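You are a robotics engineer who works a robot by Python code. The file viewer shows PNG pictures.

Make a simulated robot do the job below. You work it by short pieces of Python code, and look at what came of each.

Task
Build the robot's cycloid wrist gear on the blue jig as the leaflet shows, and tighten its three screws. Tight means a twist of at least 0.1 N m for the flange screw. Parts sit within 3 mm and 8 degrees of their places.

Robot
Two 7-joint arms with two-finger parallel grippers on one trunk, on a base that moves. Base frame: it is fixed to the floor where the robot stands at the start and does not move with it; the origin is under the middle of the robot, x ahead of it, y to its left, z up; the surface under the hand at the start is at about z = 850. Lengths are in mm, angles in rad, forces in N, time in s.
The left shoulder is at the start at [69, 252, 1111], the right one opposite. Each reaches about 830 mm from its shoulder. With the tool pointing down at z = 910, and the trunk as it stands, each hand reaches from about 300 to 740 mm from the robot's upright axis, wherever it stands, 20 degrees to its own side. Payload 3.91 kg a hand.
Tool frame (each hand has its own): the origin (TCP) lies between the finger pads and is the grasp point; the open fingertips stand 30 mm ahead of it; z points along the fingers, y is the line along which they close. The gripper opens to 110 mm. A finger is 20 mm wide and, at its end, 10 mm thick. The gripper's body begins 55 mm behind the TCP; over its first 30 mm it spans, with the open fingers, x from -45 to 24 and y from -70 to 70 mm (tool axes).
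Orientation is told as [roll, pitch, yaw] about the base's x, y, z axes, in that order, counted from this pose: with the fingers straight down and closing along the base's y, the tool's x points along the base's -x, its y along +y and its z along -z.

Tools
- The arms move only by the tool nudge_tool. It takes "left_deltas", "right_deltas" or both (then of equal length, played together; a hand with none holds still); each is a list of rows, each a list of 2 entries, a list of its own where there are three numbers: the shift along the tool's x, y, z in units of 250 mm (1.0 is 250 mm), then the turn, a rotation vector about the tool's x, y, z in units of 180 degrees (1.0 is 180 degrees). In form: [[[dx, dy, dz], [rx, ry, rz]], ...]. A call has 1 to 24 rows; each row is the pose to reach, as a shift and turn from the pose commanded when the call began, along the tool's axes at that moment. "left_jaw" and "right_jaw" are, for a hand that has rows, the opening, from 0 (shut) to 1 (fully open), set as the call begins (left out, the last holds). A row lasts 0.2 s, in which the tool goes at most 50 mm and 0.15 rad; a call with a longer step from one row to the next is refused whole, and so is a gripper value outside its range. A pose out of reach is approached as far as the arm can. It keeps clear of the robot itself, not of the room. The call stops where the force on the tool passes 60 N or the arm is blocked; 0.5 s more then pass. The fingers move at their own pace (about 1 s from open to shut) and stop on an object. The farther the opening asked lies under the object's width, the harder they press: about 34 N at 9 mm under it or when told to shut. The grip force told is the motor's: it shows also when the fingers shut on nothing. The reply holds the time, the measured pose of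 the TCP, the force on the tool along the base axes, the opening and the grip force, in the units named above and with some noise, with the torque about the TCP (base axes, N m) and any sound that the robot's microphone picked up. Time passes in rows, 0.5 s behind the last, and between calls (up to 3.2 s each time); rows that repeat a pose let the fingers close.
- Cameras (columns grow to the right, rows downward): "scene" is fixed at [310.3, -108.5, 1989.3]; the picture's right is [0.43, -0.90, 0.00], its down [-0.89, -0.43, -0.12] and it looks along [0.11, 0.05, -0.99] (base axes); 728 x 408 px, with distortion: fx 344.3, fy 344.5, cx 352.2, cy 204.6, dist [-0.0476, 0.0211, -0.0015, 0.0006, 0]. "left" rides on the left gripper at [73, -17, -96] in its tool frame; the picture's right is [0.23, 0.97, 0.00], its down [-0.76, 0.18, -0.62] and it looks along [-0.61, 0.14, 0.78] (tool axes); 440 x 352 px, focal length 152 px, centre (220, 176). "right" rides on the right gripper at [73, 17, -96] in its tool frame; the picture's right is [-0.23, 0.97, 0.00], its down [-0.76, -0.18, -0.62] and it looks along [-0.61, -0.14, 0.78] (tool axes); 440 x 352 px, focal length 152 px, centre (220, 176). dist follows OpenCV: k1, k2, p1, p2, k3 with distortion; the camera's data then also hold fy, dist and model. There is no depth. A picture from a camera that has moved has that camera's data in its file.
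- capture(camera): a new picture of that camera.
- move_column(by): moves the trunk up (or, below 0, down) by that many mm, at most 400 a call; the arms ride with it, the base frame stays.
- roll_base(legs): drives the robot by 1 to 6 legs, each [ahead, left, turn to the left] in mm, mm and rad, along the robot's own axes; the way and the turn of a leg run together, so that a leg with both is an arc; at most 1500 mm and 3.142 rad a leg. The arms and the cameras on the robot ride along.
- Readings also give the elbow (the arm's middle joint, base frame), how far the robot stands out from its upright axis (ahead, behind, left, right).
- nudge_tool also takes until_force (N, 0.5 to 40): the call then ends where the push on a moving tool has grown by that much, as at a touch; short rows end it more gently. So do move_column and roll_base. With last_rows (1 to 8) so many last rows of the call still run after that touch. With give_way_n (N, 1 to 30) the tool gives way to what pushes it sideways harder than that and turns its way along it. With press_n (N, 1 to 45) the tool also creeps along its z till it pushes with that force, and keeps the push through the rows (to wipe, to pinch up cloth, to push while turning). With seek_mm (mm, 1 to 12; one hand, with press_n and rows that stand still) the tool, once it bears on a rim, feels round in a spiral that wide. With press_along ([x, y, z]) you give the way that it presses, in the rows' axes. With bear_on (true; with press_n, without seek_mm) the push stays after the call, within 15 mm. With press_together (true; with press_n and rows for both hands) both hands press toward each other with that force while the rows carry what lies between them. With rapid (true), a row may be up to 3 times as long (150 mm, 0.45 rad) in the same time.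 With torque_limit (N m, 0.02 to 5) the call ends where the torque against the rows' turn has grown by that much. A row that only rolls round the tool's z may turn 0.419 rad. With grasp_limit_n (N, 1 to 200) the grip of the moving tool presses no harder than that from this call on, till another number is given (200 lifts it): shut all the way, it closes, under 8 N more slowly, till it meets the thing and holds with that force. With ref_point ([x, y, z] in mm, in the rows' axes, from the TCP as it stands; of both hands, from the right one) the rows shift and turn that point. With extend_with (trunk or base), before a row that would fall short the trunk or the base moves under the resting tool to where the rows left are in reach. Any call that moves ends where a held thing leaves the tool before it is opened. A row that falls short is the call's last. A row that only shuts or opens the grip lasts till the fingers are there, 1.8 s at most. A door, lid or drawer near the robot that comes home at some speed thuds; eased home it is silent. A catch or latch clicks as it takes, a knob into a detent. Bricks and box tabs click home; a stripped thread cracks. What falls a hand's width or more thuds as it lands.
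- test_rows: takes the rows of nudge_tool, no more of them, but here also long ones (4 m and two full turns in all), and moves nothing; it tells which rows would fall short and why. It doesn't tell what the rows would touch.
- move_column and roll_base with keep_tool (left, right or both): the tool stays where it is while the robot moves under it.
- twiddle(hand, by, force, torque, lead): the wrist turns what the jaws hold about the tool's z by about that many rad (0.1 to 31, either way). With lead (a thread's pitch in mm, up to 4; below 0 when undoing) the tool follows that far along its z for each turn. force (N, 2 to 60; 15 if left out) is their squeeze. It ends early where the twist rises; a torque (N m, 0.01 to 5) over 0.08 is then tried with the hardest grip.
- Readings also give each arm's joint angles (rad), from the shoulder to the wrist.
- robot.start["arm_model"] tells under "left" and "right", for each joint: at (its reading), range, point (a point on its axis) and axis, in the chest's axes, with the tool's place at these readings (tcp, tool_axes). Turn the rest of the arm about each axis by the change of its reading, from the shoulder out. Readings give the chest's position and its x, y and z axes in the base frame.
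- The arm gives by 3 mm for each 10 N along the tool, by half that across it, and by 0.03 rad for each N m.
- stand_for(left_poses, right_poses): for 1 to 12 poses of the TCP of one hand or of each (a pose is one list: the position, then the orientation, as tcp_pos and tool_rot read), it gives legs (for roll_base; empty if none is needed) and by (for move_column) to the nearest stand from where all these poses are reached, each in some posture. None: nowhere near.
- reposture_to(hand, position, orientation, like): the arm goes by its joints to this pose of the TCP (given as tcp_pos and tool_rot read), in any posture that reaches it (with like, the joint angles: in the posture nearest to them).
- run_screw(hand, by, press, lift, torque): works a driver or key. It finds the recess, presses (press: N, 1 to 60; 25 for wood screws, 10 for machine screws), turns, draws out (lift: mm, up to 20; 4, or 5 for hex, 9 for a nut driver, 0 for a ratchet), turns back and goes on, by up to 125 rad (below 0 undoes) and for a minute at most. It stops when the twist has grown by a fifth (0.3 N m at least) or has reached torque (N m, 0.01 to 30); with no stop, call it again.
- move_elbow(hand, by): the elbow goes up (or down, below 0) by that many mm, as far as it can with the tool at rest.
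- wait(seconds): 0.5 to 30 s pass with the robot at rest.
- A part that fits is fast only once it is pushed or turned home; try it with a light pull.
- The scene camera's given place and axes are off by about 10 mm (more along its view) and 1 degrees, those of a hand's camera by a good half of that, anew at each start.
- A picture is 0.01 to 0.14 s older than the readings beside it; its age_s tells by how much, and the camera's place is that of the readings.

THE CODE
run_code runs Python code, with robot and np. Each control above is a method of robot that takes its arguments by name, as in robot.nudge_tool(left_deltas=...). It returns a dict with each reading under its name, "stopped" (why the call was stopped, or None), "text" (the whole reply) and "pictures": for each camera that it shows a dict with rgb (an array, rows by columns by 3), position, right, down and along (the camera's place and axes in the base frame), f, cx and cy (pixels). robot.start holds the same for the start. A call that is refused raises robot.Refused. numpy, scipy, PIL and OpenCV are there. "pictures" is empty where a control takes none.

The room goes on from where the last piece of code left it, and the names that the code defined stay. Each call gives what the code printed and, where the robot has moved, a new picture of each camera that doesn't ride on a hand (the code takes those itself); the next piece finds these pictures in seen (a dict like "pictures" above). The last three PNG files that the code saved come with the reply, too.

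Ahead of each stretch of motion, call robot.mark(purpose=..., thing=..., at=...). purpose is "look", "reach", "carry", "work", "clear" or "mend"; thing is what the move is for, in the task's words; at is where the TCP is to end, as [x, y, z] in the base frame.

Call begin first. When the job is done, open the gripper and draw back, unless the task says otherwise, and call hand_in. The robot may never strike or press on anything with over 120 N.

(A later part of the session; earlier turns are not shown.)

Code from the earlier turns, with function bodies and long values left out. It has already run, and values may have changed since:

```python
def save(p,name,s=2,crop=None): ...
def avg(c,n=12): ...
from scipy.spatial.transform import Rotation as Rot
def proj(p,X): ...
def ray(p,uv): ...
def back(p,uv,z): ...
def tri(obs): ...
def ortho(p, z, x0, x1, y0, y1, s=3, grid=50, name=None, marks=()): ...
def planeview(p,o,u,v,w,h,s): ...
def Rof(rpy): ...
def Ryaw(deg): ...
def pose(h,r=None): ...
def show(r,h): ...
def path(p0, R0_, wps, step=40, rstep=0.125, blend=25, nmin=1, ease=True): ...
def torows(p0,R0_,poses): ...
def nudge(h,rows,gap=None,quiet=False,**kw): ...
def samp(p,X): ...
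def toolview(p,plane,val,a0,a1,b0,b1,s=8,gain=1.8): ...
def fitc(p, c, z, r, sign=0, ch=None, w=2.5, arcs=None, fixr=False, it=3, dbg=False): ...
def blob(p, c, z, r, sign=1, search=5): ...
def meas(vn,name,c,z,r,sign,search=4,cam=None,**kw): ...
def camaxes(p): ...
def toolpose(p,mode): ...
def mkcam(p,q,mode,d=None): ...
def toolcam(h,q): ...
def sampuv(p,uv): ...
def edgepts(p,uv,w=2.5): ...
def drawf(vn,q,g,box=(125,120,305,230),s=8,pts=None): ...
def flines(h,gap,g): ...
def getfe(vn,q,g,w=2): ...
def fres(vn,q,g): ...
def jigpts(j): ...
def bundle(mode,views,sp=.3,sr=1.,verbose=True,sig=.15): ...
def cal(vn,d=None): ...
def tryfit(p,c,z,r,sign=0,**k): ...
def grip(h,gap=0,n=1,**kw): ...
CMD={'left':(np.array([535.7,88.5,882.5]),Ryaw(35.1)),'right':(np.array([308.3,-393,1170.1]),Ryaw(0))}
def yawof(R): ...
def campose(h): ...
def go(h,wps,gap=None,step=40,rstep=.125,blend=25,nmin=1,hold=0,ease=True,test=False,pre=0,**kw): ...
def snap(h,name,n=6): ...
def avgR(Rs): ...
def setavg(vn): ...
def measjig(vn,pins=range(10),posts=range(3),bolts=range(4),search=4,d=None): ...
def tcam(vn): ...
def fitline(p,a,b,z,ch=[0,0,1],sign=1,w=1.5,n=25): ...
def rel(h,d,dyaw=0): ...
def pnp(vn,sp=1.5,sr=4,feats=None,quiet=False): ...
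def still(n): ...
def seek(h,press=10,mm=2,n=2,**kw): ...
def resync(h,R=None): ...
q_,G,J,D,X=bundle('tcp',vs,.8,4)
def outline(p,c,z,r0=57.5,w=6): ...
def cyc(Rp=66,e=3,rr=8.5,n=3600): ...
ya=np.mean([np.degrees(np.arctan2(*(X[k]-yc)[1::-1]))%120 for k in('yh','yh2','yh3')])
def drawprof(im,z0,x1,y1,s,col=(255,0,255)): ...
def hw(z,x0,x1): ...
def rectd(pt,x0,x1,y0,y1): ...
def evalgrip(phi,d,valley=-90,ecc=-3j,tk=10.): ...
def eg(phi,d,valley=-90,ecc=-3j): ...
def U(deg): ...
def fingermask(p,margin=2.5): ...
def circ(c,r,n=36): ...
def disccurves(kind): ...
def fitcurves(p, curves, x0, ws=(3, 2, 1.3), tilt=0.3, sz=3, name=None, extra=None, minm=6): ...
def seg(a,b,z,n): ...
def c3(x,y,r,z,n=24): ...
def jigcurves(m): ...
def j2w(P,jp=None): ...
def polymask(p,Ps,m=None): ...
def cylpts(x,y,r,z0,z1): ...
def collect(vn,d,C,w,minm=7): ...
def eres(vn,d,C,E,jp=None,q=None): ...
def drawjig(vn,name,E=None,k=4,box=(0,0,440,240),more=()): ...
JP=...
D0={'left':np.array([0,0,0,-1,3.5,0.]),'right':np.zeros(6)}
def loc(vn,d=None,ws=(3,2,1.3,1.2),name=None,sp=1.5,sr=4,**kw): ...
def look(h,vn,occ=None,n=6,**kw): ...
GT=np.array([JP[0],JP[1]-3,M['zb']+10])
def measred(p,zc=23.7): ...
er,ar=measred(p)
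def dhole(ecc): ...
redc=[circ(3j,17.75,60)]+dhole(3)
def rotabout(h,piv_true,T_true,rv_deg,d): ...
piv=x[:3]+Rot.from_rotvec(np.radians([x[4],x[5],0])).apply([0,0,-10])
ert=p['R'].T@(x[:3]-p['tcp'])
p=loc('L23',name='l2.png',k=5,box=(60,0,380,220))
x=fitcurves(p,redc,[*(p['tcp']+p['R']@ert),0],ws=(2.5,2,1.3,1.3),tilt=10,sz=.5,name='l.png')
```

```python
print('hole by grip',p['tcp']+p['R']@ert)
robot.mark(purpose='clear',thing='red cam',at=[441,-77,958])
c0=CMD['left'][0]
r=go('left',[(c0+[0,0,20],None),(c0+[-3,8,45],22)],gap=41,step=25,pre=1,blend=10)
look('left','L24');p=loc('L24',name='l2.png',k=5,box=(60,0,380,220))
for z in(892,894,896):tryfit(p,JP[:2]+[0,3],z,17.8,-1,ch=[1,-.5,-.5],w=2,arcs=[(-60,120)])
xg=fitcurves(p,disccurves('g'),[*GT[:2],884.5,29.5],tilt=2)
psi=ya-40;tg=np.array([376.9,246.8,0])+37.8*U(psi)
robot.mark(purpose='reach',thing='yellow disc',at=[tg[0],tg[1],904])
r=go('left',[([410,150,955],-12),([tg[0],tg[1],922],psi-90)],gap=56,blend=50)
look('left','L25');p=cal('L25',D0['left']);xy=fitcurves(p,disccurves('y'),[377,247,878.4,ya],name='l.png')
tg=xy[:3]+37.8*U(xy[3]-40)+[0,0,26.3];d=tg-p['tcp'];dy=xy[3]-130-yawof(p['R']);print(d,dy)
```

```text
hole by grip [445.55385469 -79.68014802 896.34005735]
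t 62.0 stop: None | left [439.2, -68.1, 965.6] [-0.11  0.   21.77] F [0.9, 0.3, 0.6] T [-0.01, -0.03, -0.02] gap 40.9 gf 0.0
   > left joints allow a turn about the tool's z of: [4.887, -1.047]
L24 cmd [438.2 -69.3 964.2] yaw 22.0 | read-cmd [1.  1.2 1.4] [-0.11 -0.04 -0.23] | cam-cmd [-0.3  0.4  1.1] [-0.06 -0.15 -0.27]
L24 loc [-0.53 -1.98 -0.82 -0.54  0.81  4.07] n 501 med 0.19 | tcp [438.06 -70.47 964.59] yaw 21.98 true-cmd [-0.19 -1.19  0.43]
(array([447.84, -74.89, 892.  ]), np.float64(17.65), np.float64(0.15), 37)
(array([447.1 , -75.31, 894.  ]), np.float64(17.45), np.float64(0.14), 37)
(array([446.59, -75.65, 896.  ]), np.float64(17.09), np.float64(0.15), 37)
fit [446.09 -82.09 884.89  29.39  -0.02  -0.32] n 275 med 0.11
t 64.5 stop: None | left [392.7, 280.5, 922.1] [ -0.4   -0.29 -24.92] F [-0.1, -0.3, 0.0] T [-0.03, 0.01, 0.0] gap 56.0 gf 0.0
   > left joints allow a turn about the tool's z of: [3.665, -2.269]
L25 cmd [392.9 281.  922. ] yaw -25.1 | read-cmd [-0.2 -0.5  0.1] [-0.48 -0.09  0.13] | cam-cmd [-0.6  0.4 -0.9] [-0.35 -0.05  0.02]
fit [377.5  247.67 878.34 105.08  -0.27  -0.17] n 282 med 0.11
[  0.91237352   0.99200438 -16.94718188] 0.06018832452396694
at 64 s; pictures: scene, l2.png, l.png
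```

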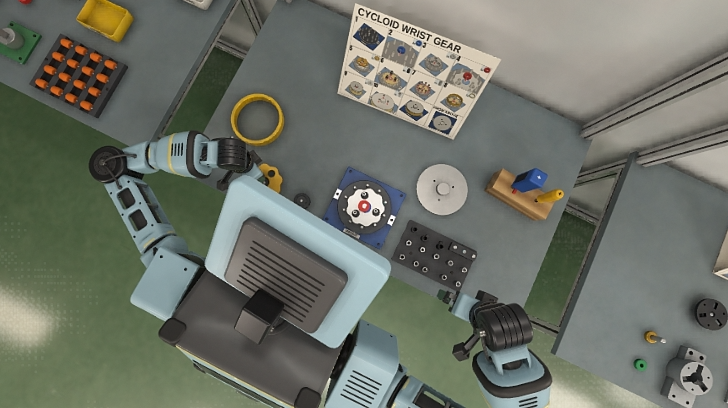

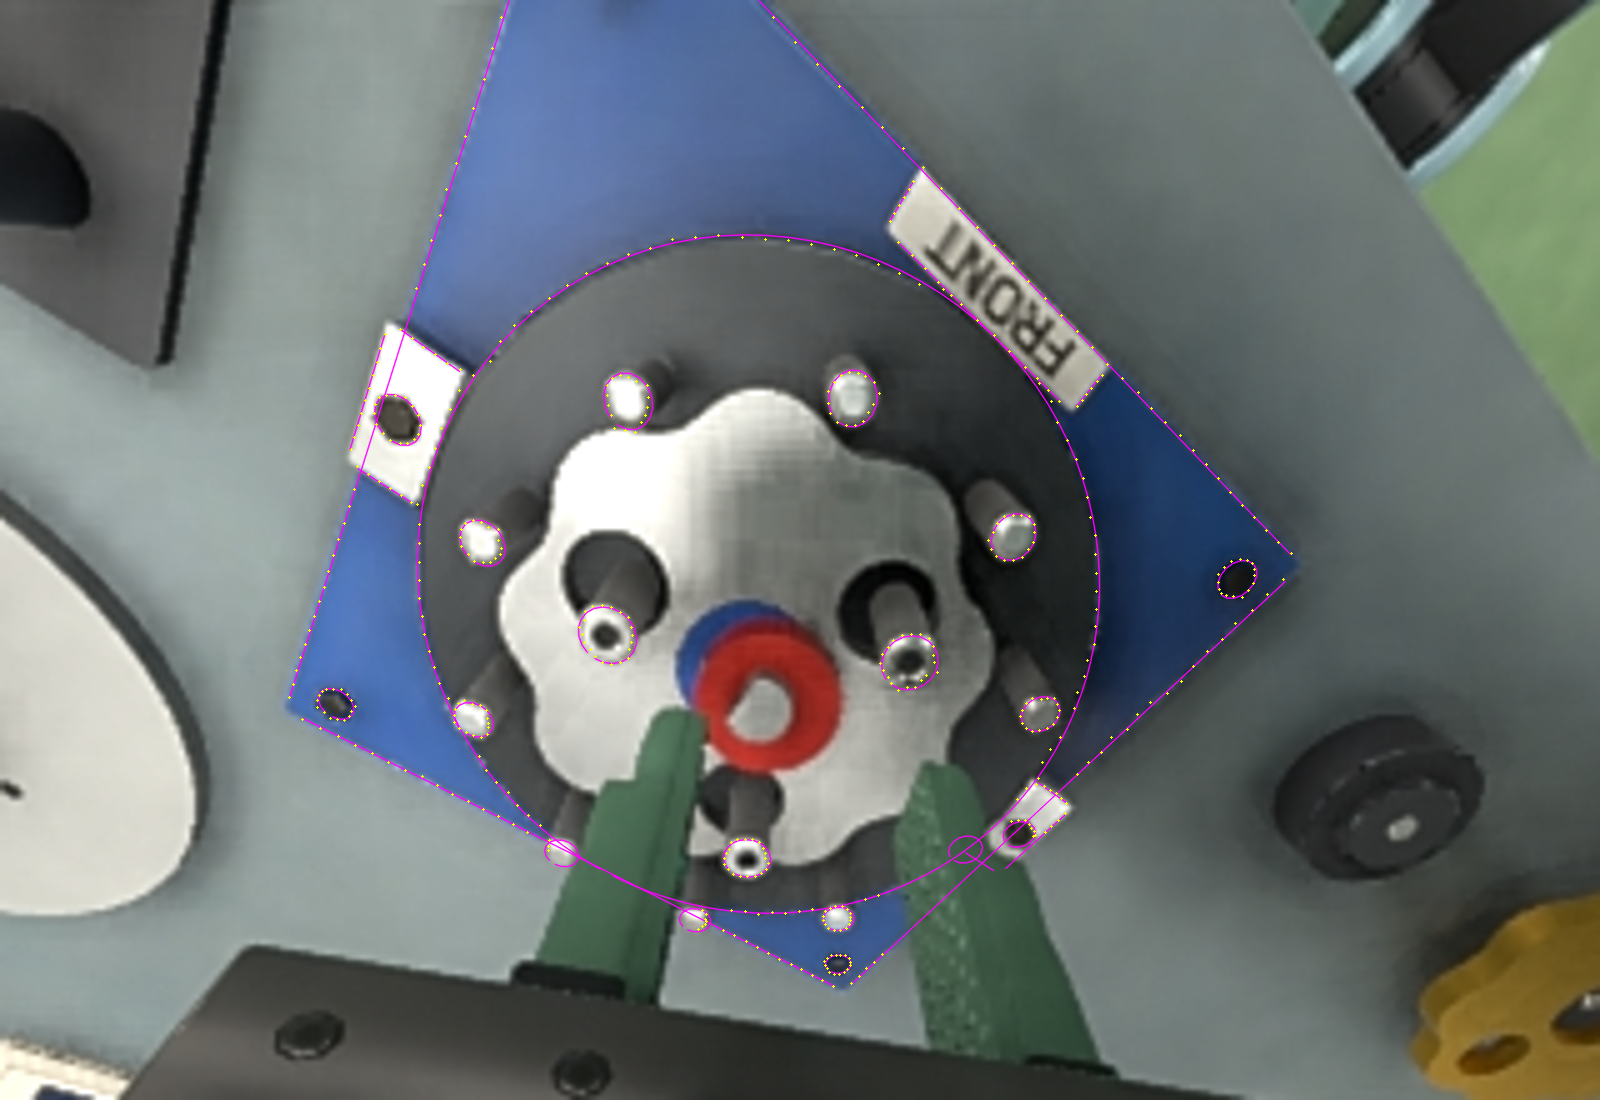

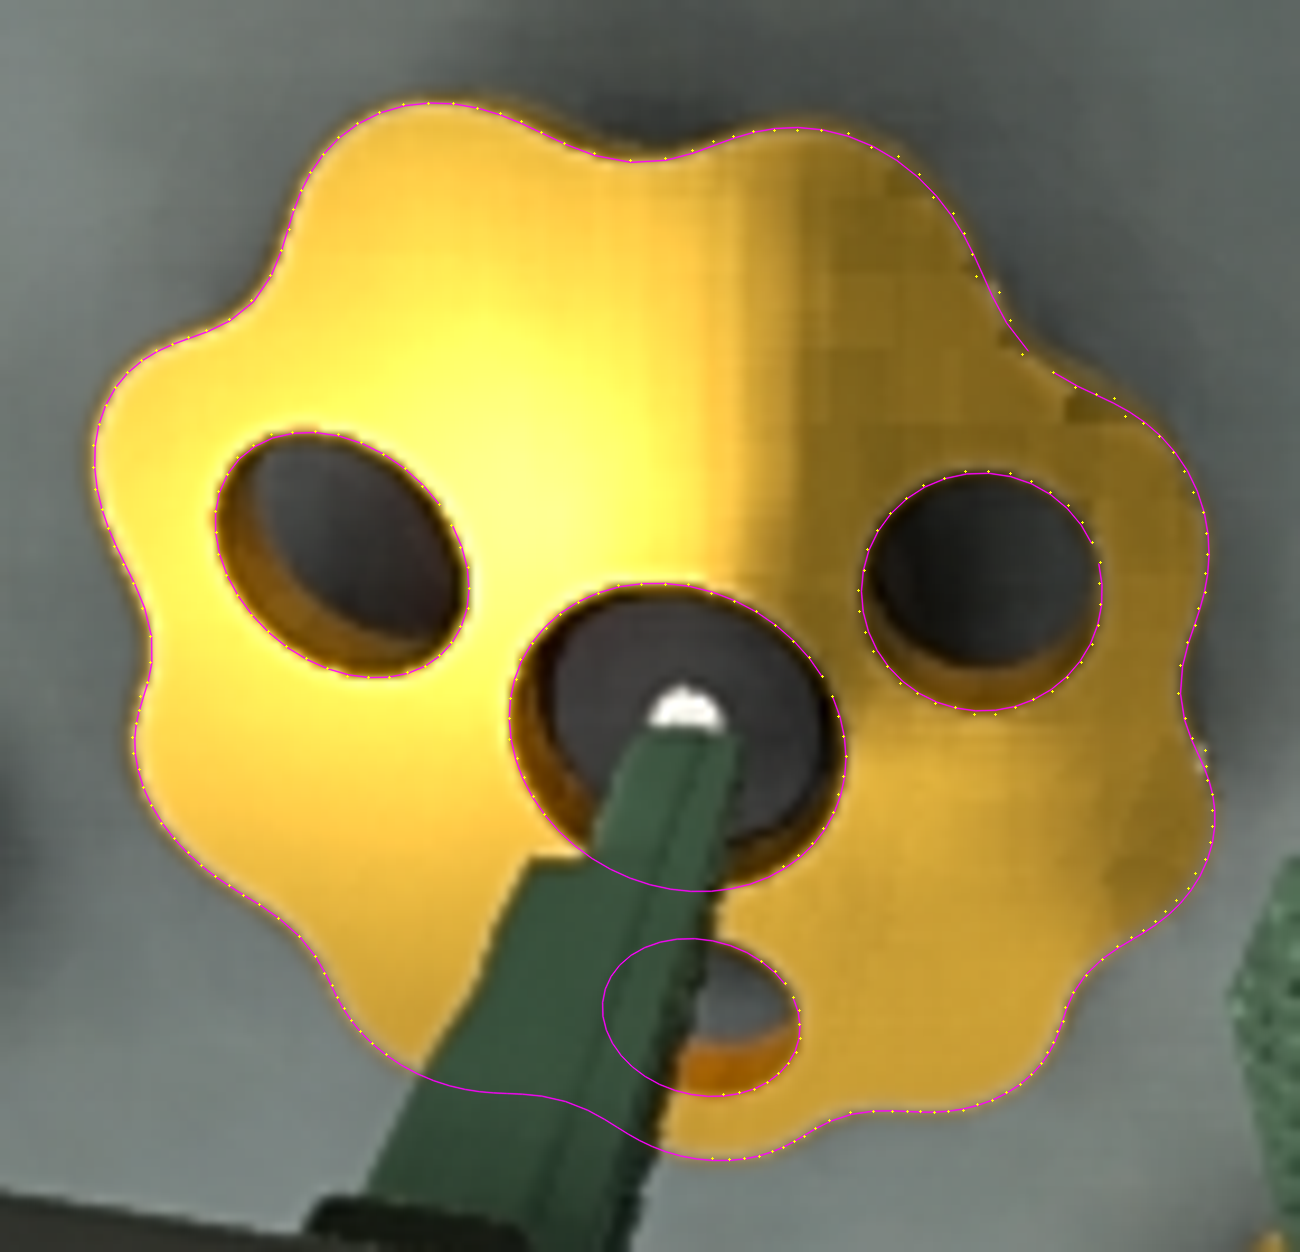

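```python
r=go('left',[rel('left',d+[-.3,-.3,0],dy)],step=8,hold=1)
look('left','L26');p=cal('L26',D0['left']);xy=fitcurves(p,disccurves('y'),xy[:4]);e=p['R'].T@(xy[:3]-p['tcp']);print('disc in tool',e.round(2))
if abs(e[0])<1.8 and abs(e[1]+37.8)<2.2 and 25<e[2]<27:
    r=grip('left')
    look('left','L27');p=cal('L27',D0['left']);xy=fitcurves(p,disccurves('y'),xy[:4],name='l.png');print('disc in tool',(p['R'].T@(xy[:3]-p['tcp'])).round(2),xy[3]-yawof(p['R']))
```

```text
t 65.5 stop: None | left [393.1, 283.4, 906.6] [ -0.29  -0.17 -24.87] F [0.0, 0.0, -0.6] T [-0.04, -0.02, -0.01] gap 56.0 gf 0.0
   > left joints allow a turn about the tool's z of: [3.665, -2.269]
L26 cmd [393.5 281.7 905.1] yaw -25.0 | read-cmd [-0.4  1.7  1.5] [-0.33 -0.04  0.13] | cam-cmd [-0.6  0.4  0.7] [-0.3  -0.08  0.11]
fit [376.64 246.38 878.48 105.02  -0.28  -0.14] n 272 med 0.10
disc in tool [ -0.44 -39.69  27.99]
at 66 s; pictures: scene
```

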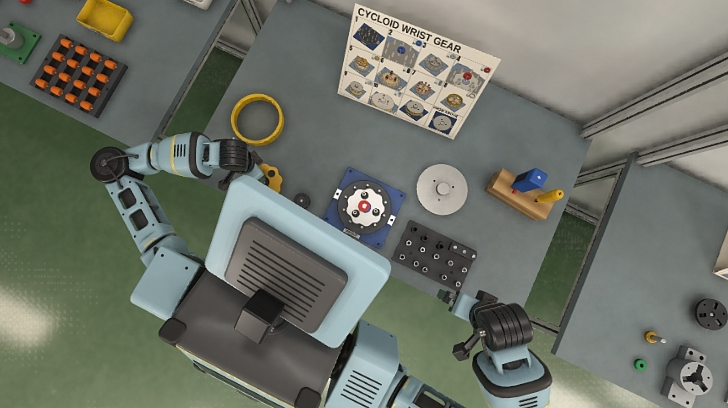

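```python
dd=p['R']@np.array([0,-1.7,2.0])
r=go('left',[rel('left',dd)],hold=1)
r=grip('left')
look('left','L27');p=cal('L27',D0['left']);xy=fitcurves(p,disccurves('y'),xy[:4],name='l.png');print('disc in tool',(p['R'].T@(xy[:3]-p['tcp'])).round(2),xy[3]-yawof(p['R']))
```

```text
t 66.2 stop: None | left [393.5, 282.6, 905.4] [ -0.29  -0.17 -24.92] F [0.2, 1.6, 2.8] T [-0.02, 0.07, -0.04] gap 55.8 gf 0.0
   > left joints allow a turn about the tool's z of: [3.665, -2.269]
t 67.2 stop: None | left [393.2, 280.2, 904.3] [ -0.29  -0.11 -25.15] F [-1.7, -3.8, 3.2] T [-0.01, 0.08, 0.02] gap 43.6 gf 34.5
   > left joints allow a turn about the tool's z of: [3.665, -2.269]
L27 cmd [392.8 280.2 903.1] yaw -25.0 | read-cmd [0.4 0.  1.2] [-0.31  0.02 -0.15] | cam-cmd [ 0.9 -1.   1.1] [-0.38  0.08 -0.27]
fit [378.17 244.74 878.1  106.59  -0.23  -0.05] n 247 med 0.12
disc in tool [ -1.07 -37.91  26.47] 131.80171153988314
at 67 s; pictures: scene, l.png
```

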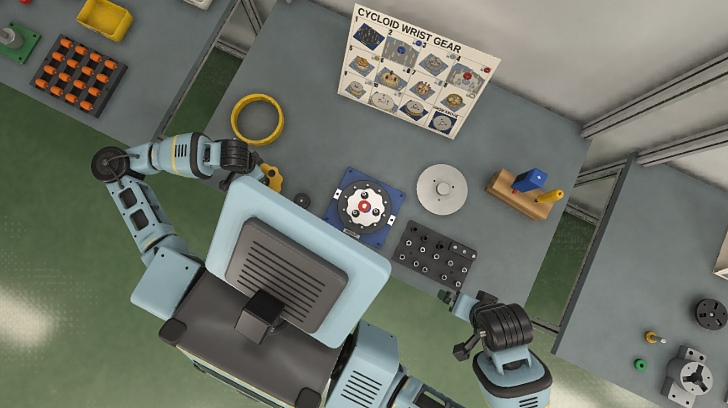

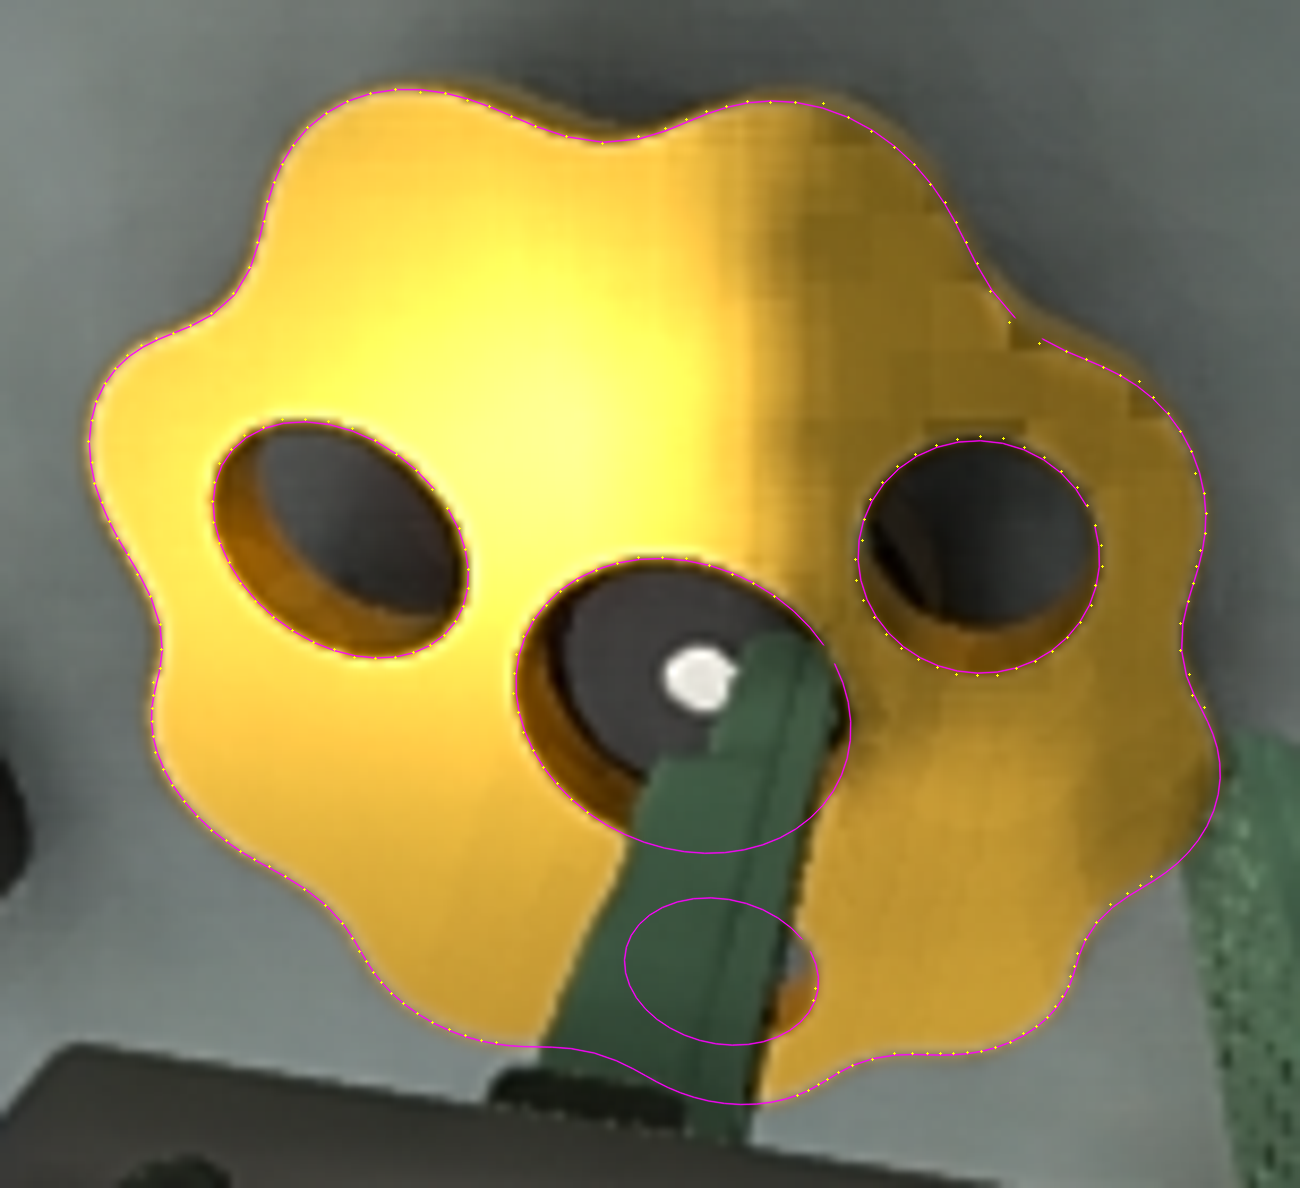

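```python
ey=p['R'].T@(xy[:3]-p['tcp']);day=xy[3]-yawof(p['R'])
YT=np.array([JP[0]-.5,JP[1]+3-.1,894.9]);yaw=150+JP[2]-day;tg=YT-Ryaw(yaw)@ey;print(tg,yaw)
robot.mark(purpose='carry',thing='yellow disc',at=[tg[0],tg[1],926])
c0=CMD['left'][0]
r=go('left',[(c0+[0,0,58],None),([tg[0],tg[1]+.5,953],yaw)],step=34,blend=25,hold=1)
OCCY=[cylpts(-1,-38,62,26,37)]
look('left','L28',OCCY);p=loc('L28',name='l.png',k=5,box=(20,0,340,220))
xy=fitcurves(p,disccurves('y'),[*(p['tcp']+p['R']@ey),yawof(p['R'])+day],tilt=2);print('to go',YT-xy[:3],150+JP[2]-xy[3],(p['R'].T@(xy[:3]-p['tcp'])).round(2))
```

```text
[433.33020722 -40.13622238 921.36721233] 18.150554607164594
t 70.2 stop: None | left [432.8, -40.3, 951.8] [ 0.52 -0.17 18.22] F [-0.2, -0.5, -7.5] T [0.29, 0.09, 0.0] gap 43.6 gf 33.5
   > left joints allow a turn about the tool's z of: [4.887, -1.047]
L28 cmd [433.3 -39.6 953. ] yaw 18.2 | read-cmd [-0.5 -0.7 -1.2] [ 0.54 -0.    0.07] | cam-cmd [-0.   0.  -2.4] [ 0.59 -0.04 -0.08]
L28 loc [ 0.66 -0.7  -0.08 -2.76  4.25 -1.49] n 306 med 0.18 | tcp [433.71 -40.66 951.1 ] yaw 18.06 true-cmd [ 0.38 -1.02 -1.9 ]
fit [446.29 -76.25 924.46 149.89   1.11   0.52] n 246 med 0.12
to go [ -0.13590675   0.42286553 -29.56363845] 0.06576533345727853 [ -0.96 -37.95  26.33]
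at 70 s; pictures: scene, l.png
```

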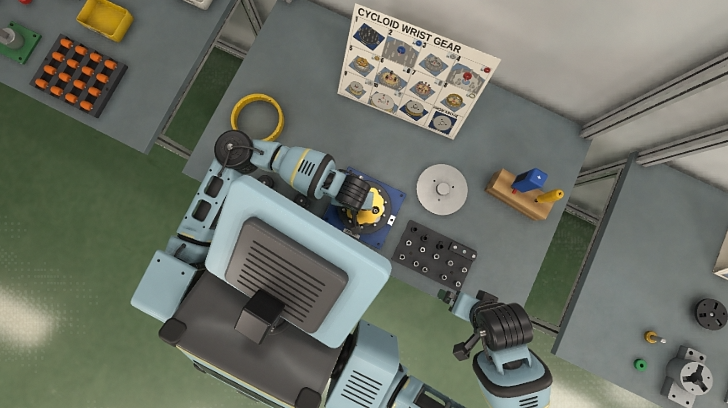

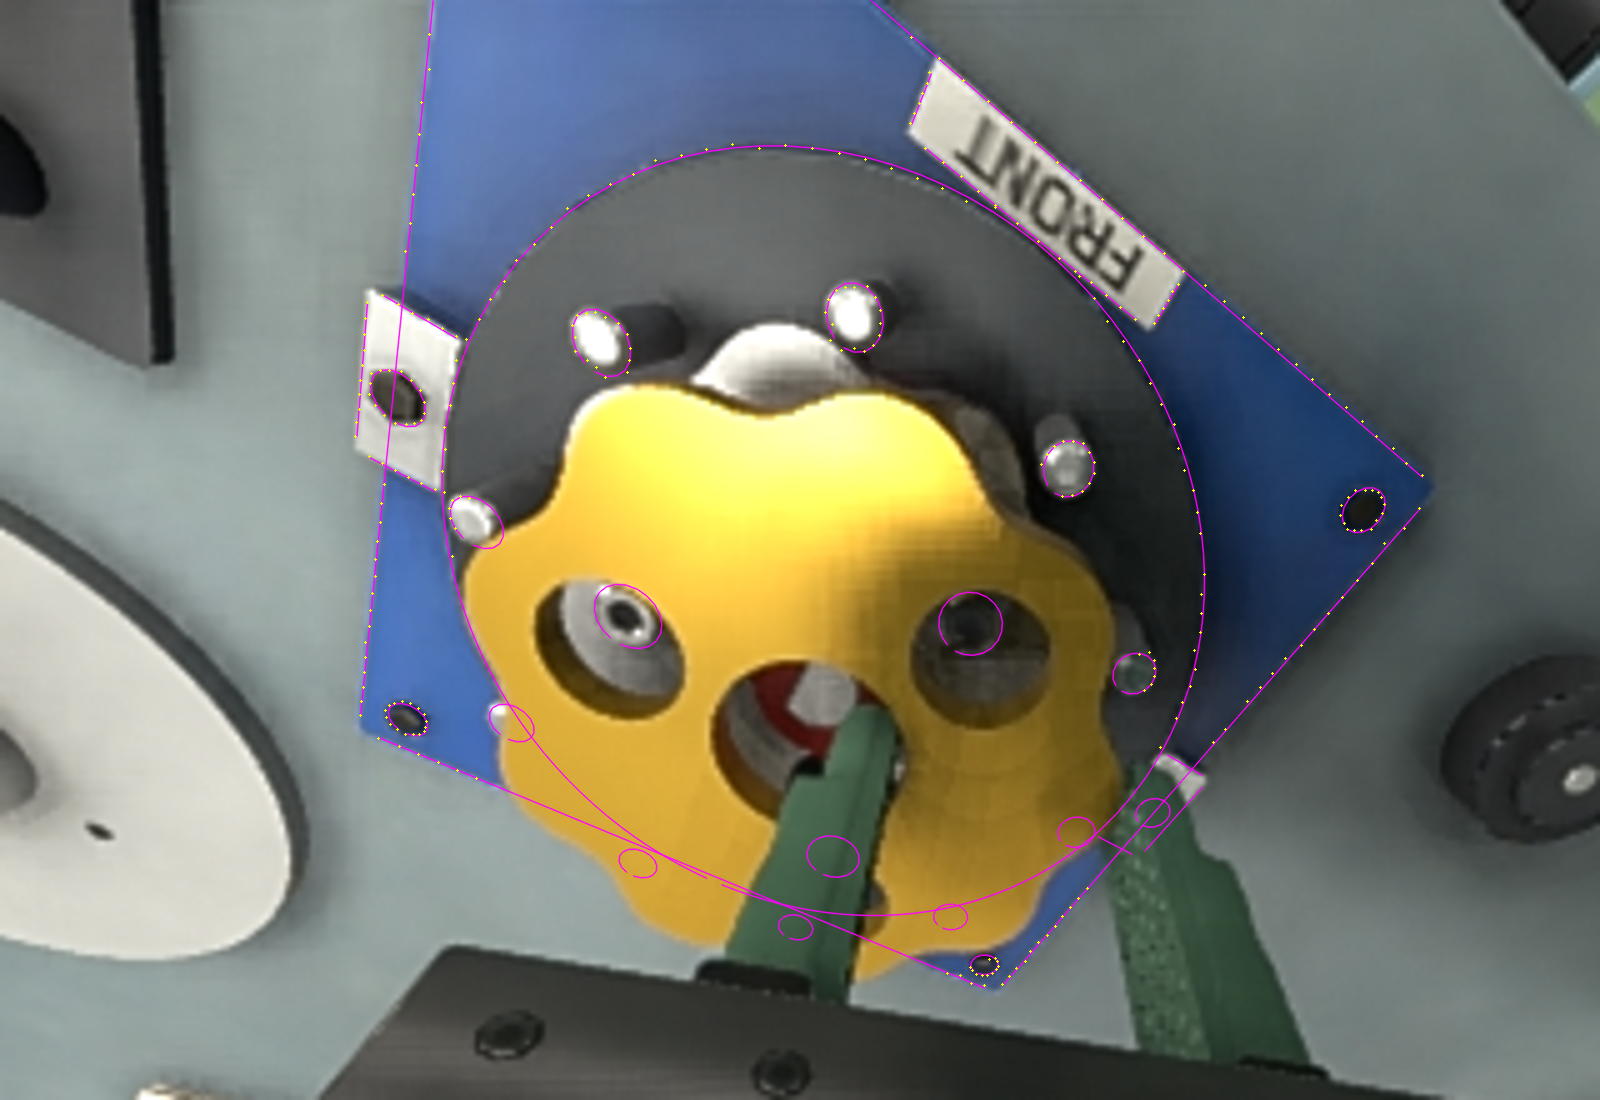

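```python
d=YT+[0,0,12.5]-xy[:3]
r=go('left',[rotabout('left',xy[:3],p['tcp'],[-1.0,-.35,150+JP[2]-xy[3]],d)],step=7)
look('left','L29',OCCY);p=loc('L29',name='l.png',k=5,box=(20,0,340,220))
xy=fitcurves(p,disccurves('y'),[*(p['tcp']+p['R']@ey),yawof(p['R'])+day],tilt=2);print('to go',YT-xy[:3],150+JP[2]-xy[3],(p['R'].T@(xy[:3]-p['tcp'])).round(2))
```

```text
t 71.2 stop: None | left [434.4, -38.4, 934.1] [-0.8   0.06 18.11] F [0.1, 0.6, -6.6] T [0.28, 0.09, 0.03] gap 43.6 gf 34.6
   > left joints allow a turn about the tool's z of: [4.887, -1.047]
L29 cmd [433.  -38.8 935.2] yaw 18.2 | read-cmd [ 1.4  0.4 -1.1] [ 0.22  0.15 -0.11] | cam-cmd [ 1.3  1.  -0.7] [ 0.23  0.05 -0.14]
L29 loc [-0.03 -2.33  0.04 -3.31  1.67 -1.8 ] n 342 med 0.18 | tcp [434.34 -40.41 934.35] yaw 17.99 true-cmd [ 1.34 -1.64 -0.88]
fit [447.11 -76.57 908.54 149.74  -0.37  -0.29] n 247 med 0.12
to go [ -0.9545394    0.73963989 -13.63785906] 0.21434459697678676 [ -1.05 -37.9   26.45]
at 71 s; pictures: scene, l.png
```

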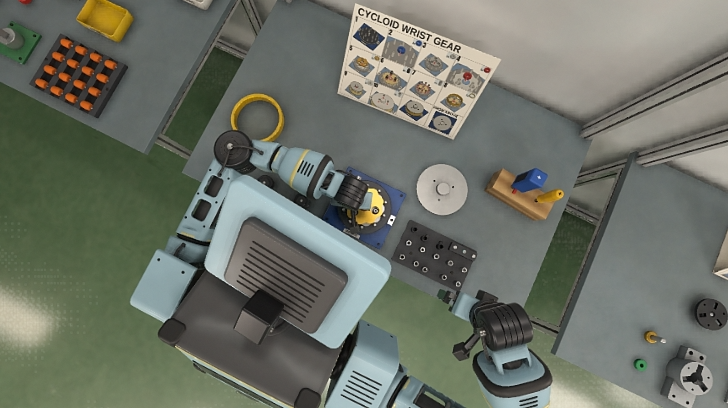

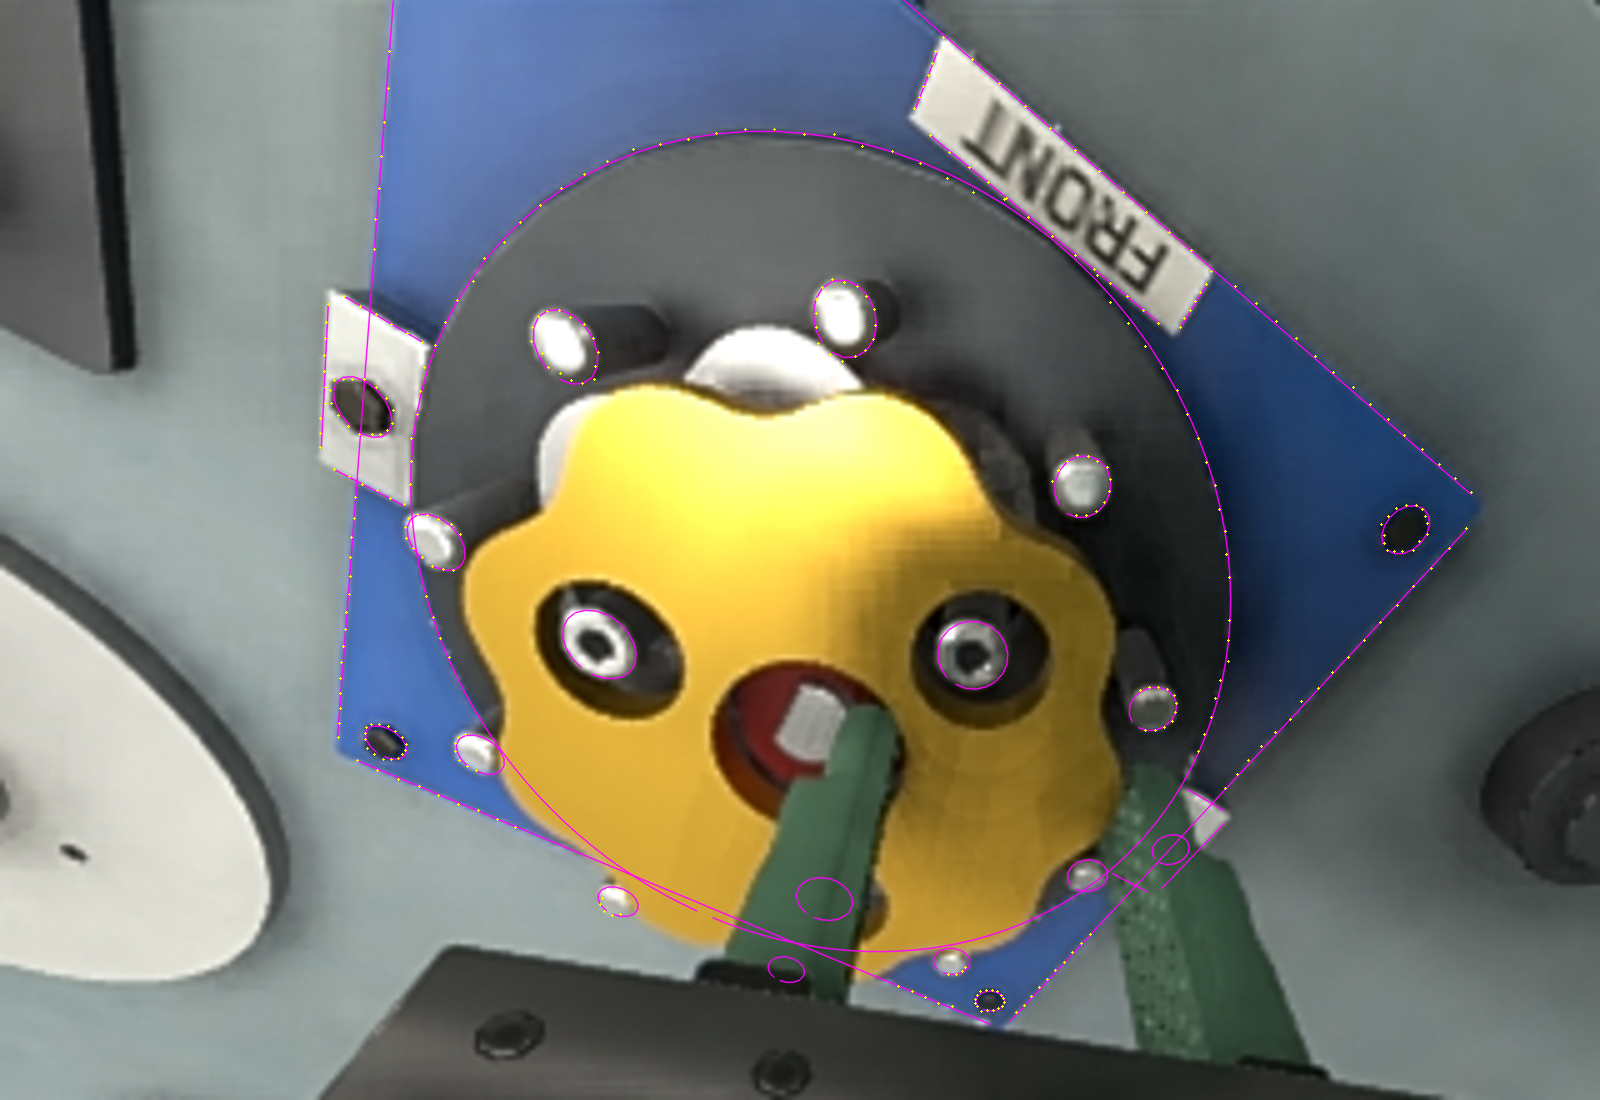

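```python
robot.mark(purpose='work',thing='yellow disc',at=[433.4,-39.7,926])
r=go('left',[rotabout('left',xy[:3],p['tcp'],[.2,.15,.2],[-.9,.85,-1])])
look('left','L30',OCCY);p=loc('L30')
xy=fitcurves(p,disccurves('y'),[*(p['tcp']+p['R']@ey),yawof(p['R'])+day],tilt=2);e=YT-xy[:3];print('to go',e,150+JP[2]-xy[3])
if np.hypot(*e[:2])<1:
    r=seek('left',6,1.5)
    look('left','L31',OCCY);p=loc('L31',name='l.png',k=5,box=(20,0,340,220))
    xy=fitcurves(p,disccurves('y'),[*(p['tcp']+p['R']@ey),yawof(p['R'])+day],tilt=2);print('to go',YT-xy[:3],150+JP[2]-xy[3],(p['R'].T@(xy[:3]-p['tcp'])).round(2))
```

```text
t 71.8 stop: None | left [432.5, -38.0, 933.5] [-0.86 -0.06 18.68] F [0.0, 0.2, -7.1] T [0.27, 0.08, -0.01] gap 43.6 gf 34.0
   > left joints allow a turn about the tool's z of: [4.887, -1.047]
L30 cmd [432.  -38.1 934.4] yaw 18.4 | read-cmd [ 0.5  0.1 -0.9] [ 0.   -0.12  0.26] | cam-cmd [ 0.3  0.3 -1.3] [ 0.09 -0.21  0.05]
L30 loc [ 0.84 -1.89  0.47 -3.74  4.82 -9.6 ] n 339 med 0.16 | tcp [433.26 -39.76 933.77] yaw 18.02 true-cmd [ 1.23 -1.71 -0.63]
fit [446.05 -75.91 907.93 149.77  -0.37  -0.42] n 247 med 0.11
to go [  0.10678261   0.07387697 -13.03350355] 0.18643008622598245
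t 82.2 stop: stopped in row 2 (left hand): it sank and bears again, or is held from two sides; the commanded pose is now the measured one | left [434.3, -37.0, 927.5] [-1.6   0.57 19.82] F [-1.6, -1.8, -4.8] T [0.16, 0.1, -0.1] gap 43.6 gf 34.0
   > left joints allow a turn about the tool's z of: [4.887, -1.047]
   > the left tool went since the first touch: [0.4, 1.2, -3.7]
   > stopped in row 2 (left hand): it sank and bears again, or is held from two sides; the commanded pose is now the measured one
   resync [434.2 -37.3 927.6]
L31 cmd [434.2 -37.3 927.6] yaw 19.8 | read-cmd [ 0.1  0.3 -0.1] [0.1  0.03 0.03] | cam-cmd [-0.1 -0.3  0.1] [-0.1  -0.03 -0.03]
L31 loc [-0.85 -1.32 -0.71 -3.89  3.92 -0.17] n 355 med 0.18 | tcp [433.37 -38.63 926.93] yaw 19.78 true-cmd [-0.85 -1.32 -0.71]
fit [447.04 -74.84 901.6  151.49  -1.32  -0.18] n 247 med 0.13
to go [-0.88917997 -0.99336341 -6.70200633] -1.5398280416241903 [ -1.   -37.87  26.54]
at 82 s; pictures: scene, l.png
```

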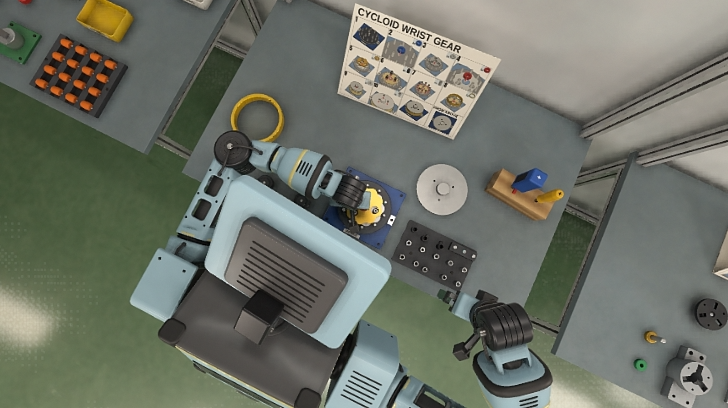

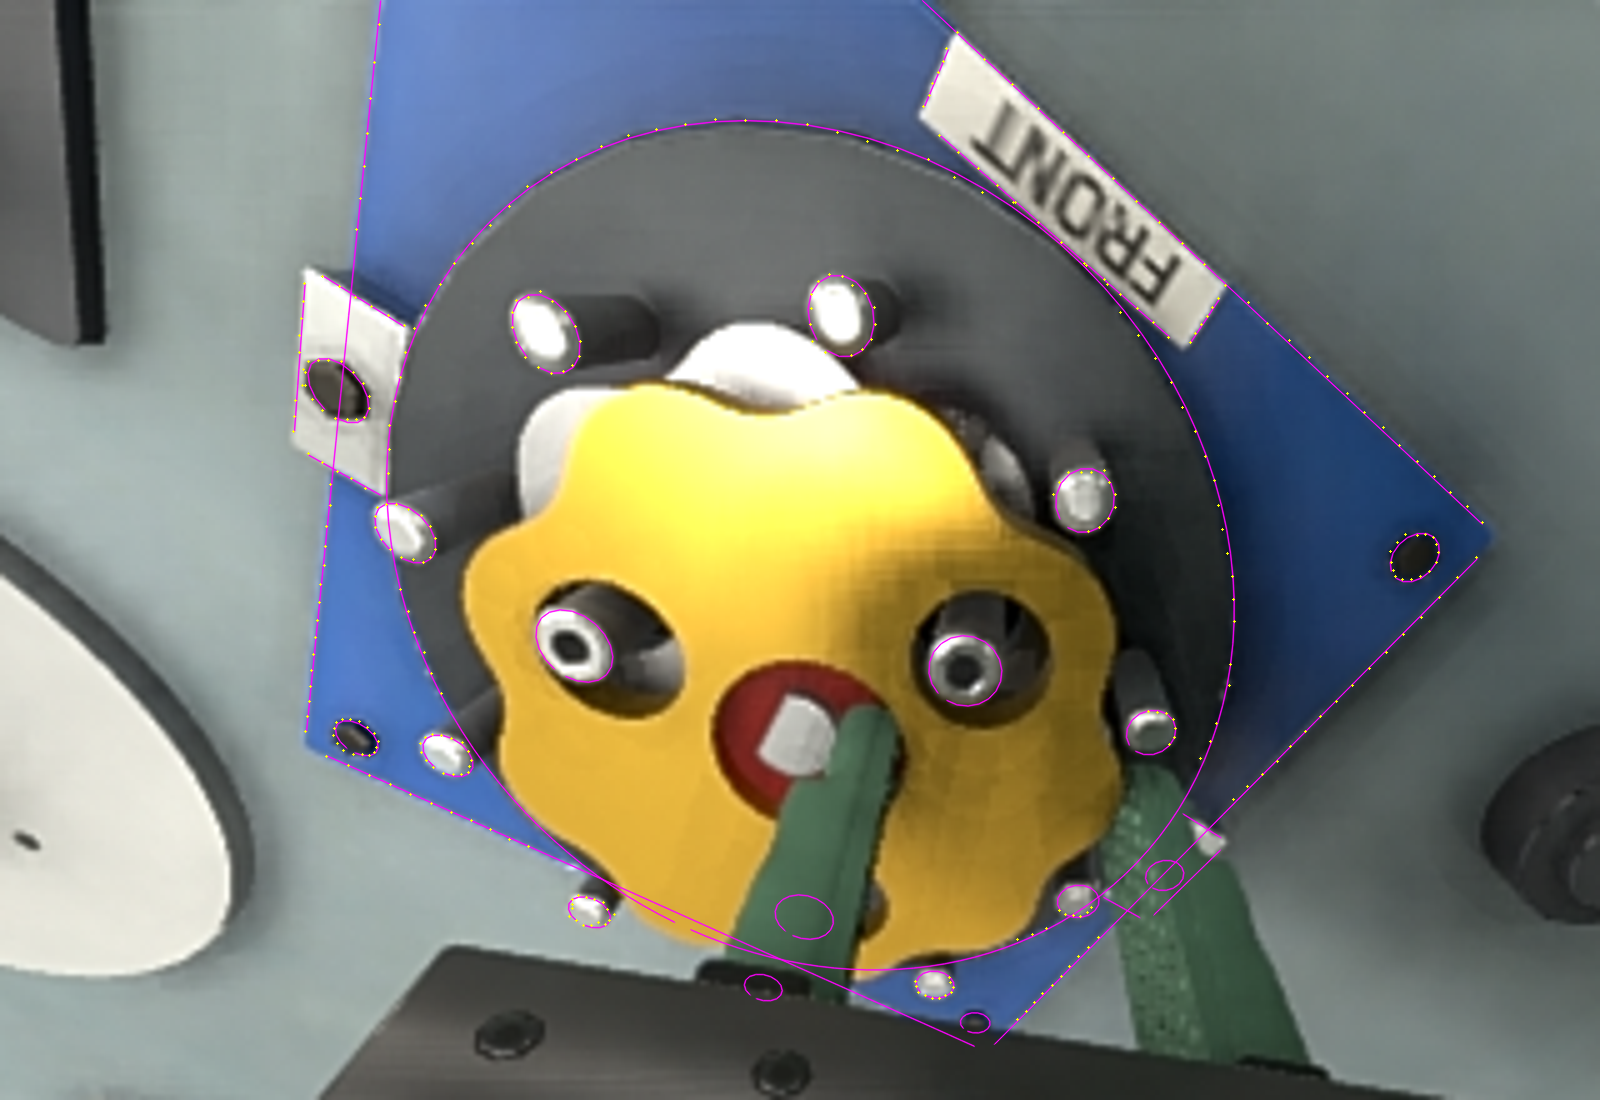

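```python
r=go('left',[rotabout('left',xy[:3]-[0,0,8],p['tcp'],[1.1,0,-1.6],[-.4,-.4,-.3])],nmin=2)
look('left','L32',OCCY);p=loc('L32')
xy=fitcurves(p,disccurves('y'),[*(p['tcp']+p['R']@ey),yawof(p['R'])+day],tilt=2);print('to go',YT-xy[:3],150+JP[2]-xy[3])
```

```text
t 83.0 stop: None | left [435.0, -38.3, 927.9] [-0.4   0.29 18.28] F [-0.8, 1.0, -7.5] T [0.33, 0.15, -0.08] gap 43.6 gf 34.3
   > left joints allow a turn about the tool's z of: [4.887, -1.047]
L32 cmd [434.8 -38.  928. ] yaw 18.2 | read-cmd [ 0.2 -0.3 -0.1] [0.23 0.14 0.08] | cam-cmd [-1.  -1.3 -0.9] [ 0.25  0.09 -0.07]
L32 loc [ 0.19 -0.84  0.07 -4.12  2.19  0.04] n 361 med 0.21 | tcp [434.61 -39.63 927.57] yaw 18.20 true-cmd [-0.22 -1.65 -0.46]
fit [447.3  -75.61 901.41 149.89  -0.02  -0.24] n 247 med 0.11
to go [-1.14966113 -0.21701977 -6.50680564] 0.060420331453116205
at 83 s; pictures: scene
```

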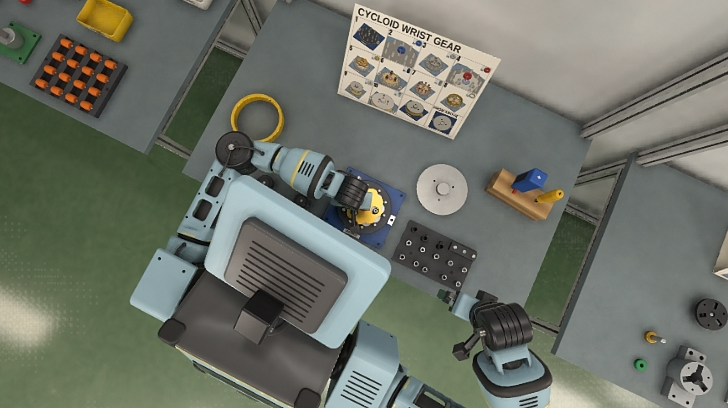

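```python
r=go('left',[rel('left',[-.6,0,-.2])])
look('left','L33',OCCY);p=loc('L33')
xy=fitcurves(p,disccurves('y'),[*(p['tcp']+p['R']@ey),yawof(p['R'])+day],tilt=2);print('off nominal',xy[:2]-JP[:2]-[0,3],150+JP[2]-xy[3])
robot.mark(purpose='clear',thing='yellow disc',at=[434,-38,975])
c0=CMD['left'][0]
r=go('left',[(c0+.6*U(108)+[0,0,1],None),(c0+.6*U(108)+[0,0,48],18)],gap=47,step=22,pre=1,blend=0)
look('left','L34');p=loc('L34',name='l.png',k=5,box=(20,0,340,220))
xy=fitcurves(p,disccurves('y'),[*YT,150],tilt=2,name='l2.png');print('off nominal',xy[:2]-JP[:2]-[0,3],150+JP[2]-xy[3])
```

```text
t 83.3 stop: None | left [434.9, -38.5, 928.1] [-0.4   0.17 18.33] F [-0.7, 0.0, -6.9] T [0.24, 0.14, -0.01] gap 43.6 gf 34.1
   > left joints allow a turn about the tool's z of: [4.887, -1.047]
L33 cmd [434.2 -38.  927.8] yaw 18.2 | read-cmd [ 0.7 -0.5  0.3] [0.26 0.03 0.14] | cam-cmd [-0.5 -1.5 -0.6] [0.24 0.05 0.02]
L33 loc [ 0.37 -1.03  0.18 -2.11  4.48 -0.88] n 363 med 0.17 | tcp [434.69 -40.03 927.85] yaw 18.23 true-cmd [ 0.46 -2.05  0.03]
fit [447.37 -75.94 901.58 149.89   0.1   -0.17] n 247 med 0.11
off nominal [ 0.71781385 -0.21039156] 0.058215375346122755
t 84.7 stop: None | left [433.9, -37.6, 976.3] [-0.11  0.17 18.22] F [-0.2, -0.3, 0.5] T [0.04, 0.01, 0.01] gap 46.9 gf 0.1
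   > left joints allow a turn about the tool's z of: [4.887, -1.047]
L34 cmd [434.  -37.4 975.8] yaw 18.0 | read-cmd [-0.1 -0.2  0.5] [-0.16  0.13  0.22] | cam-cmd [ 0.5 -0.3  0.7] [-0.21  0.19  0.29]
L34 loc [ 0.3  -0.28 -0.86 -5.02  4.15 -1.24] n 501 med 0.19 | tcp [434.53 -37.94 975.57] yaw 18.18 true-cmd [ 0.49 -0.52 -0.26]
fit [446.93 -75.47 895.46 150.11   0.2   -0.58] n 273 med 0.13
off nominal [0.27693669 0.26673562] -0.1613495289950606
at 85 s; pictures: scene, l.png, l2.png
```

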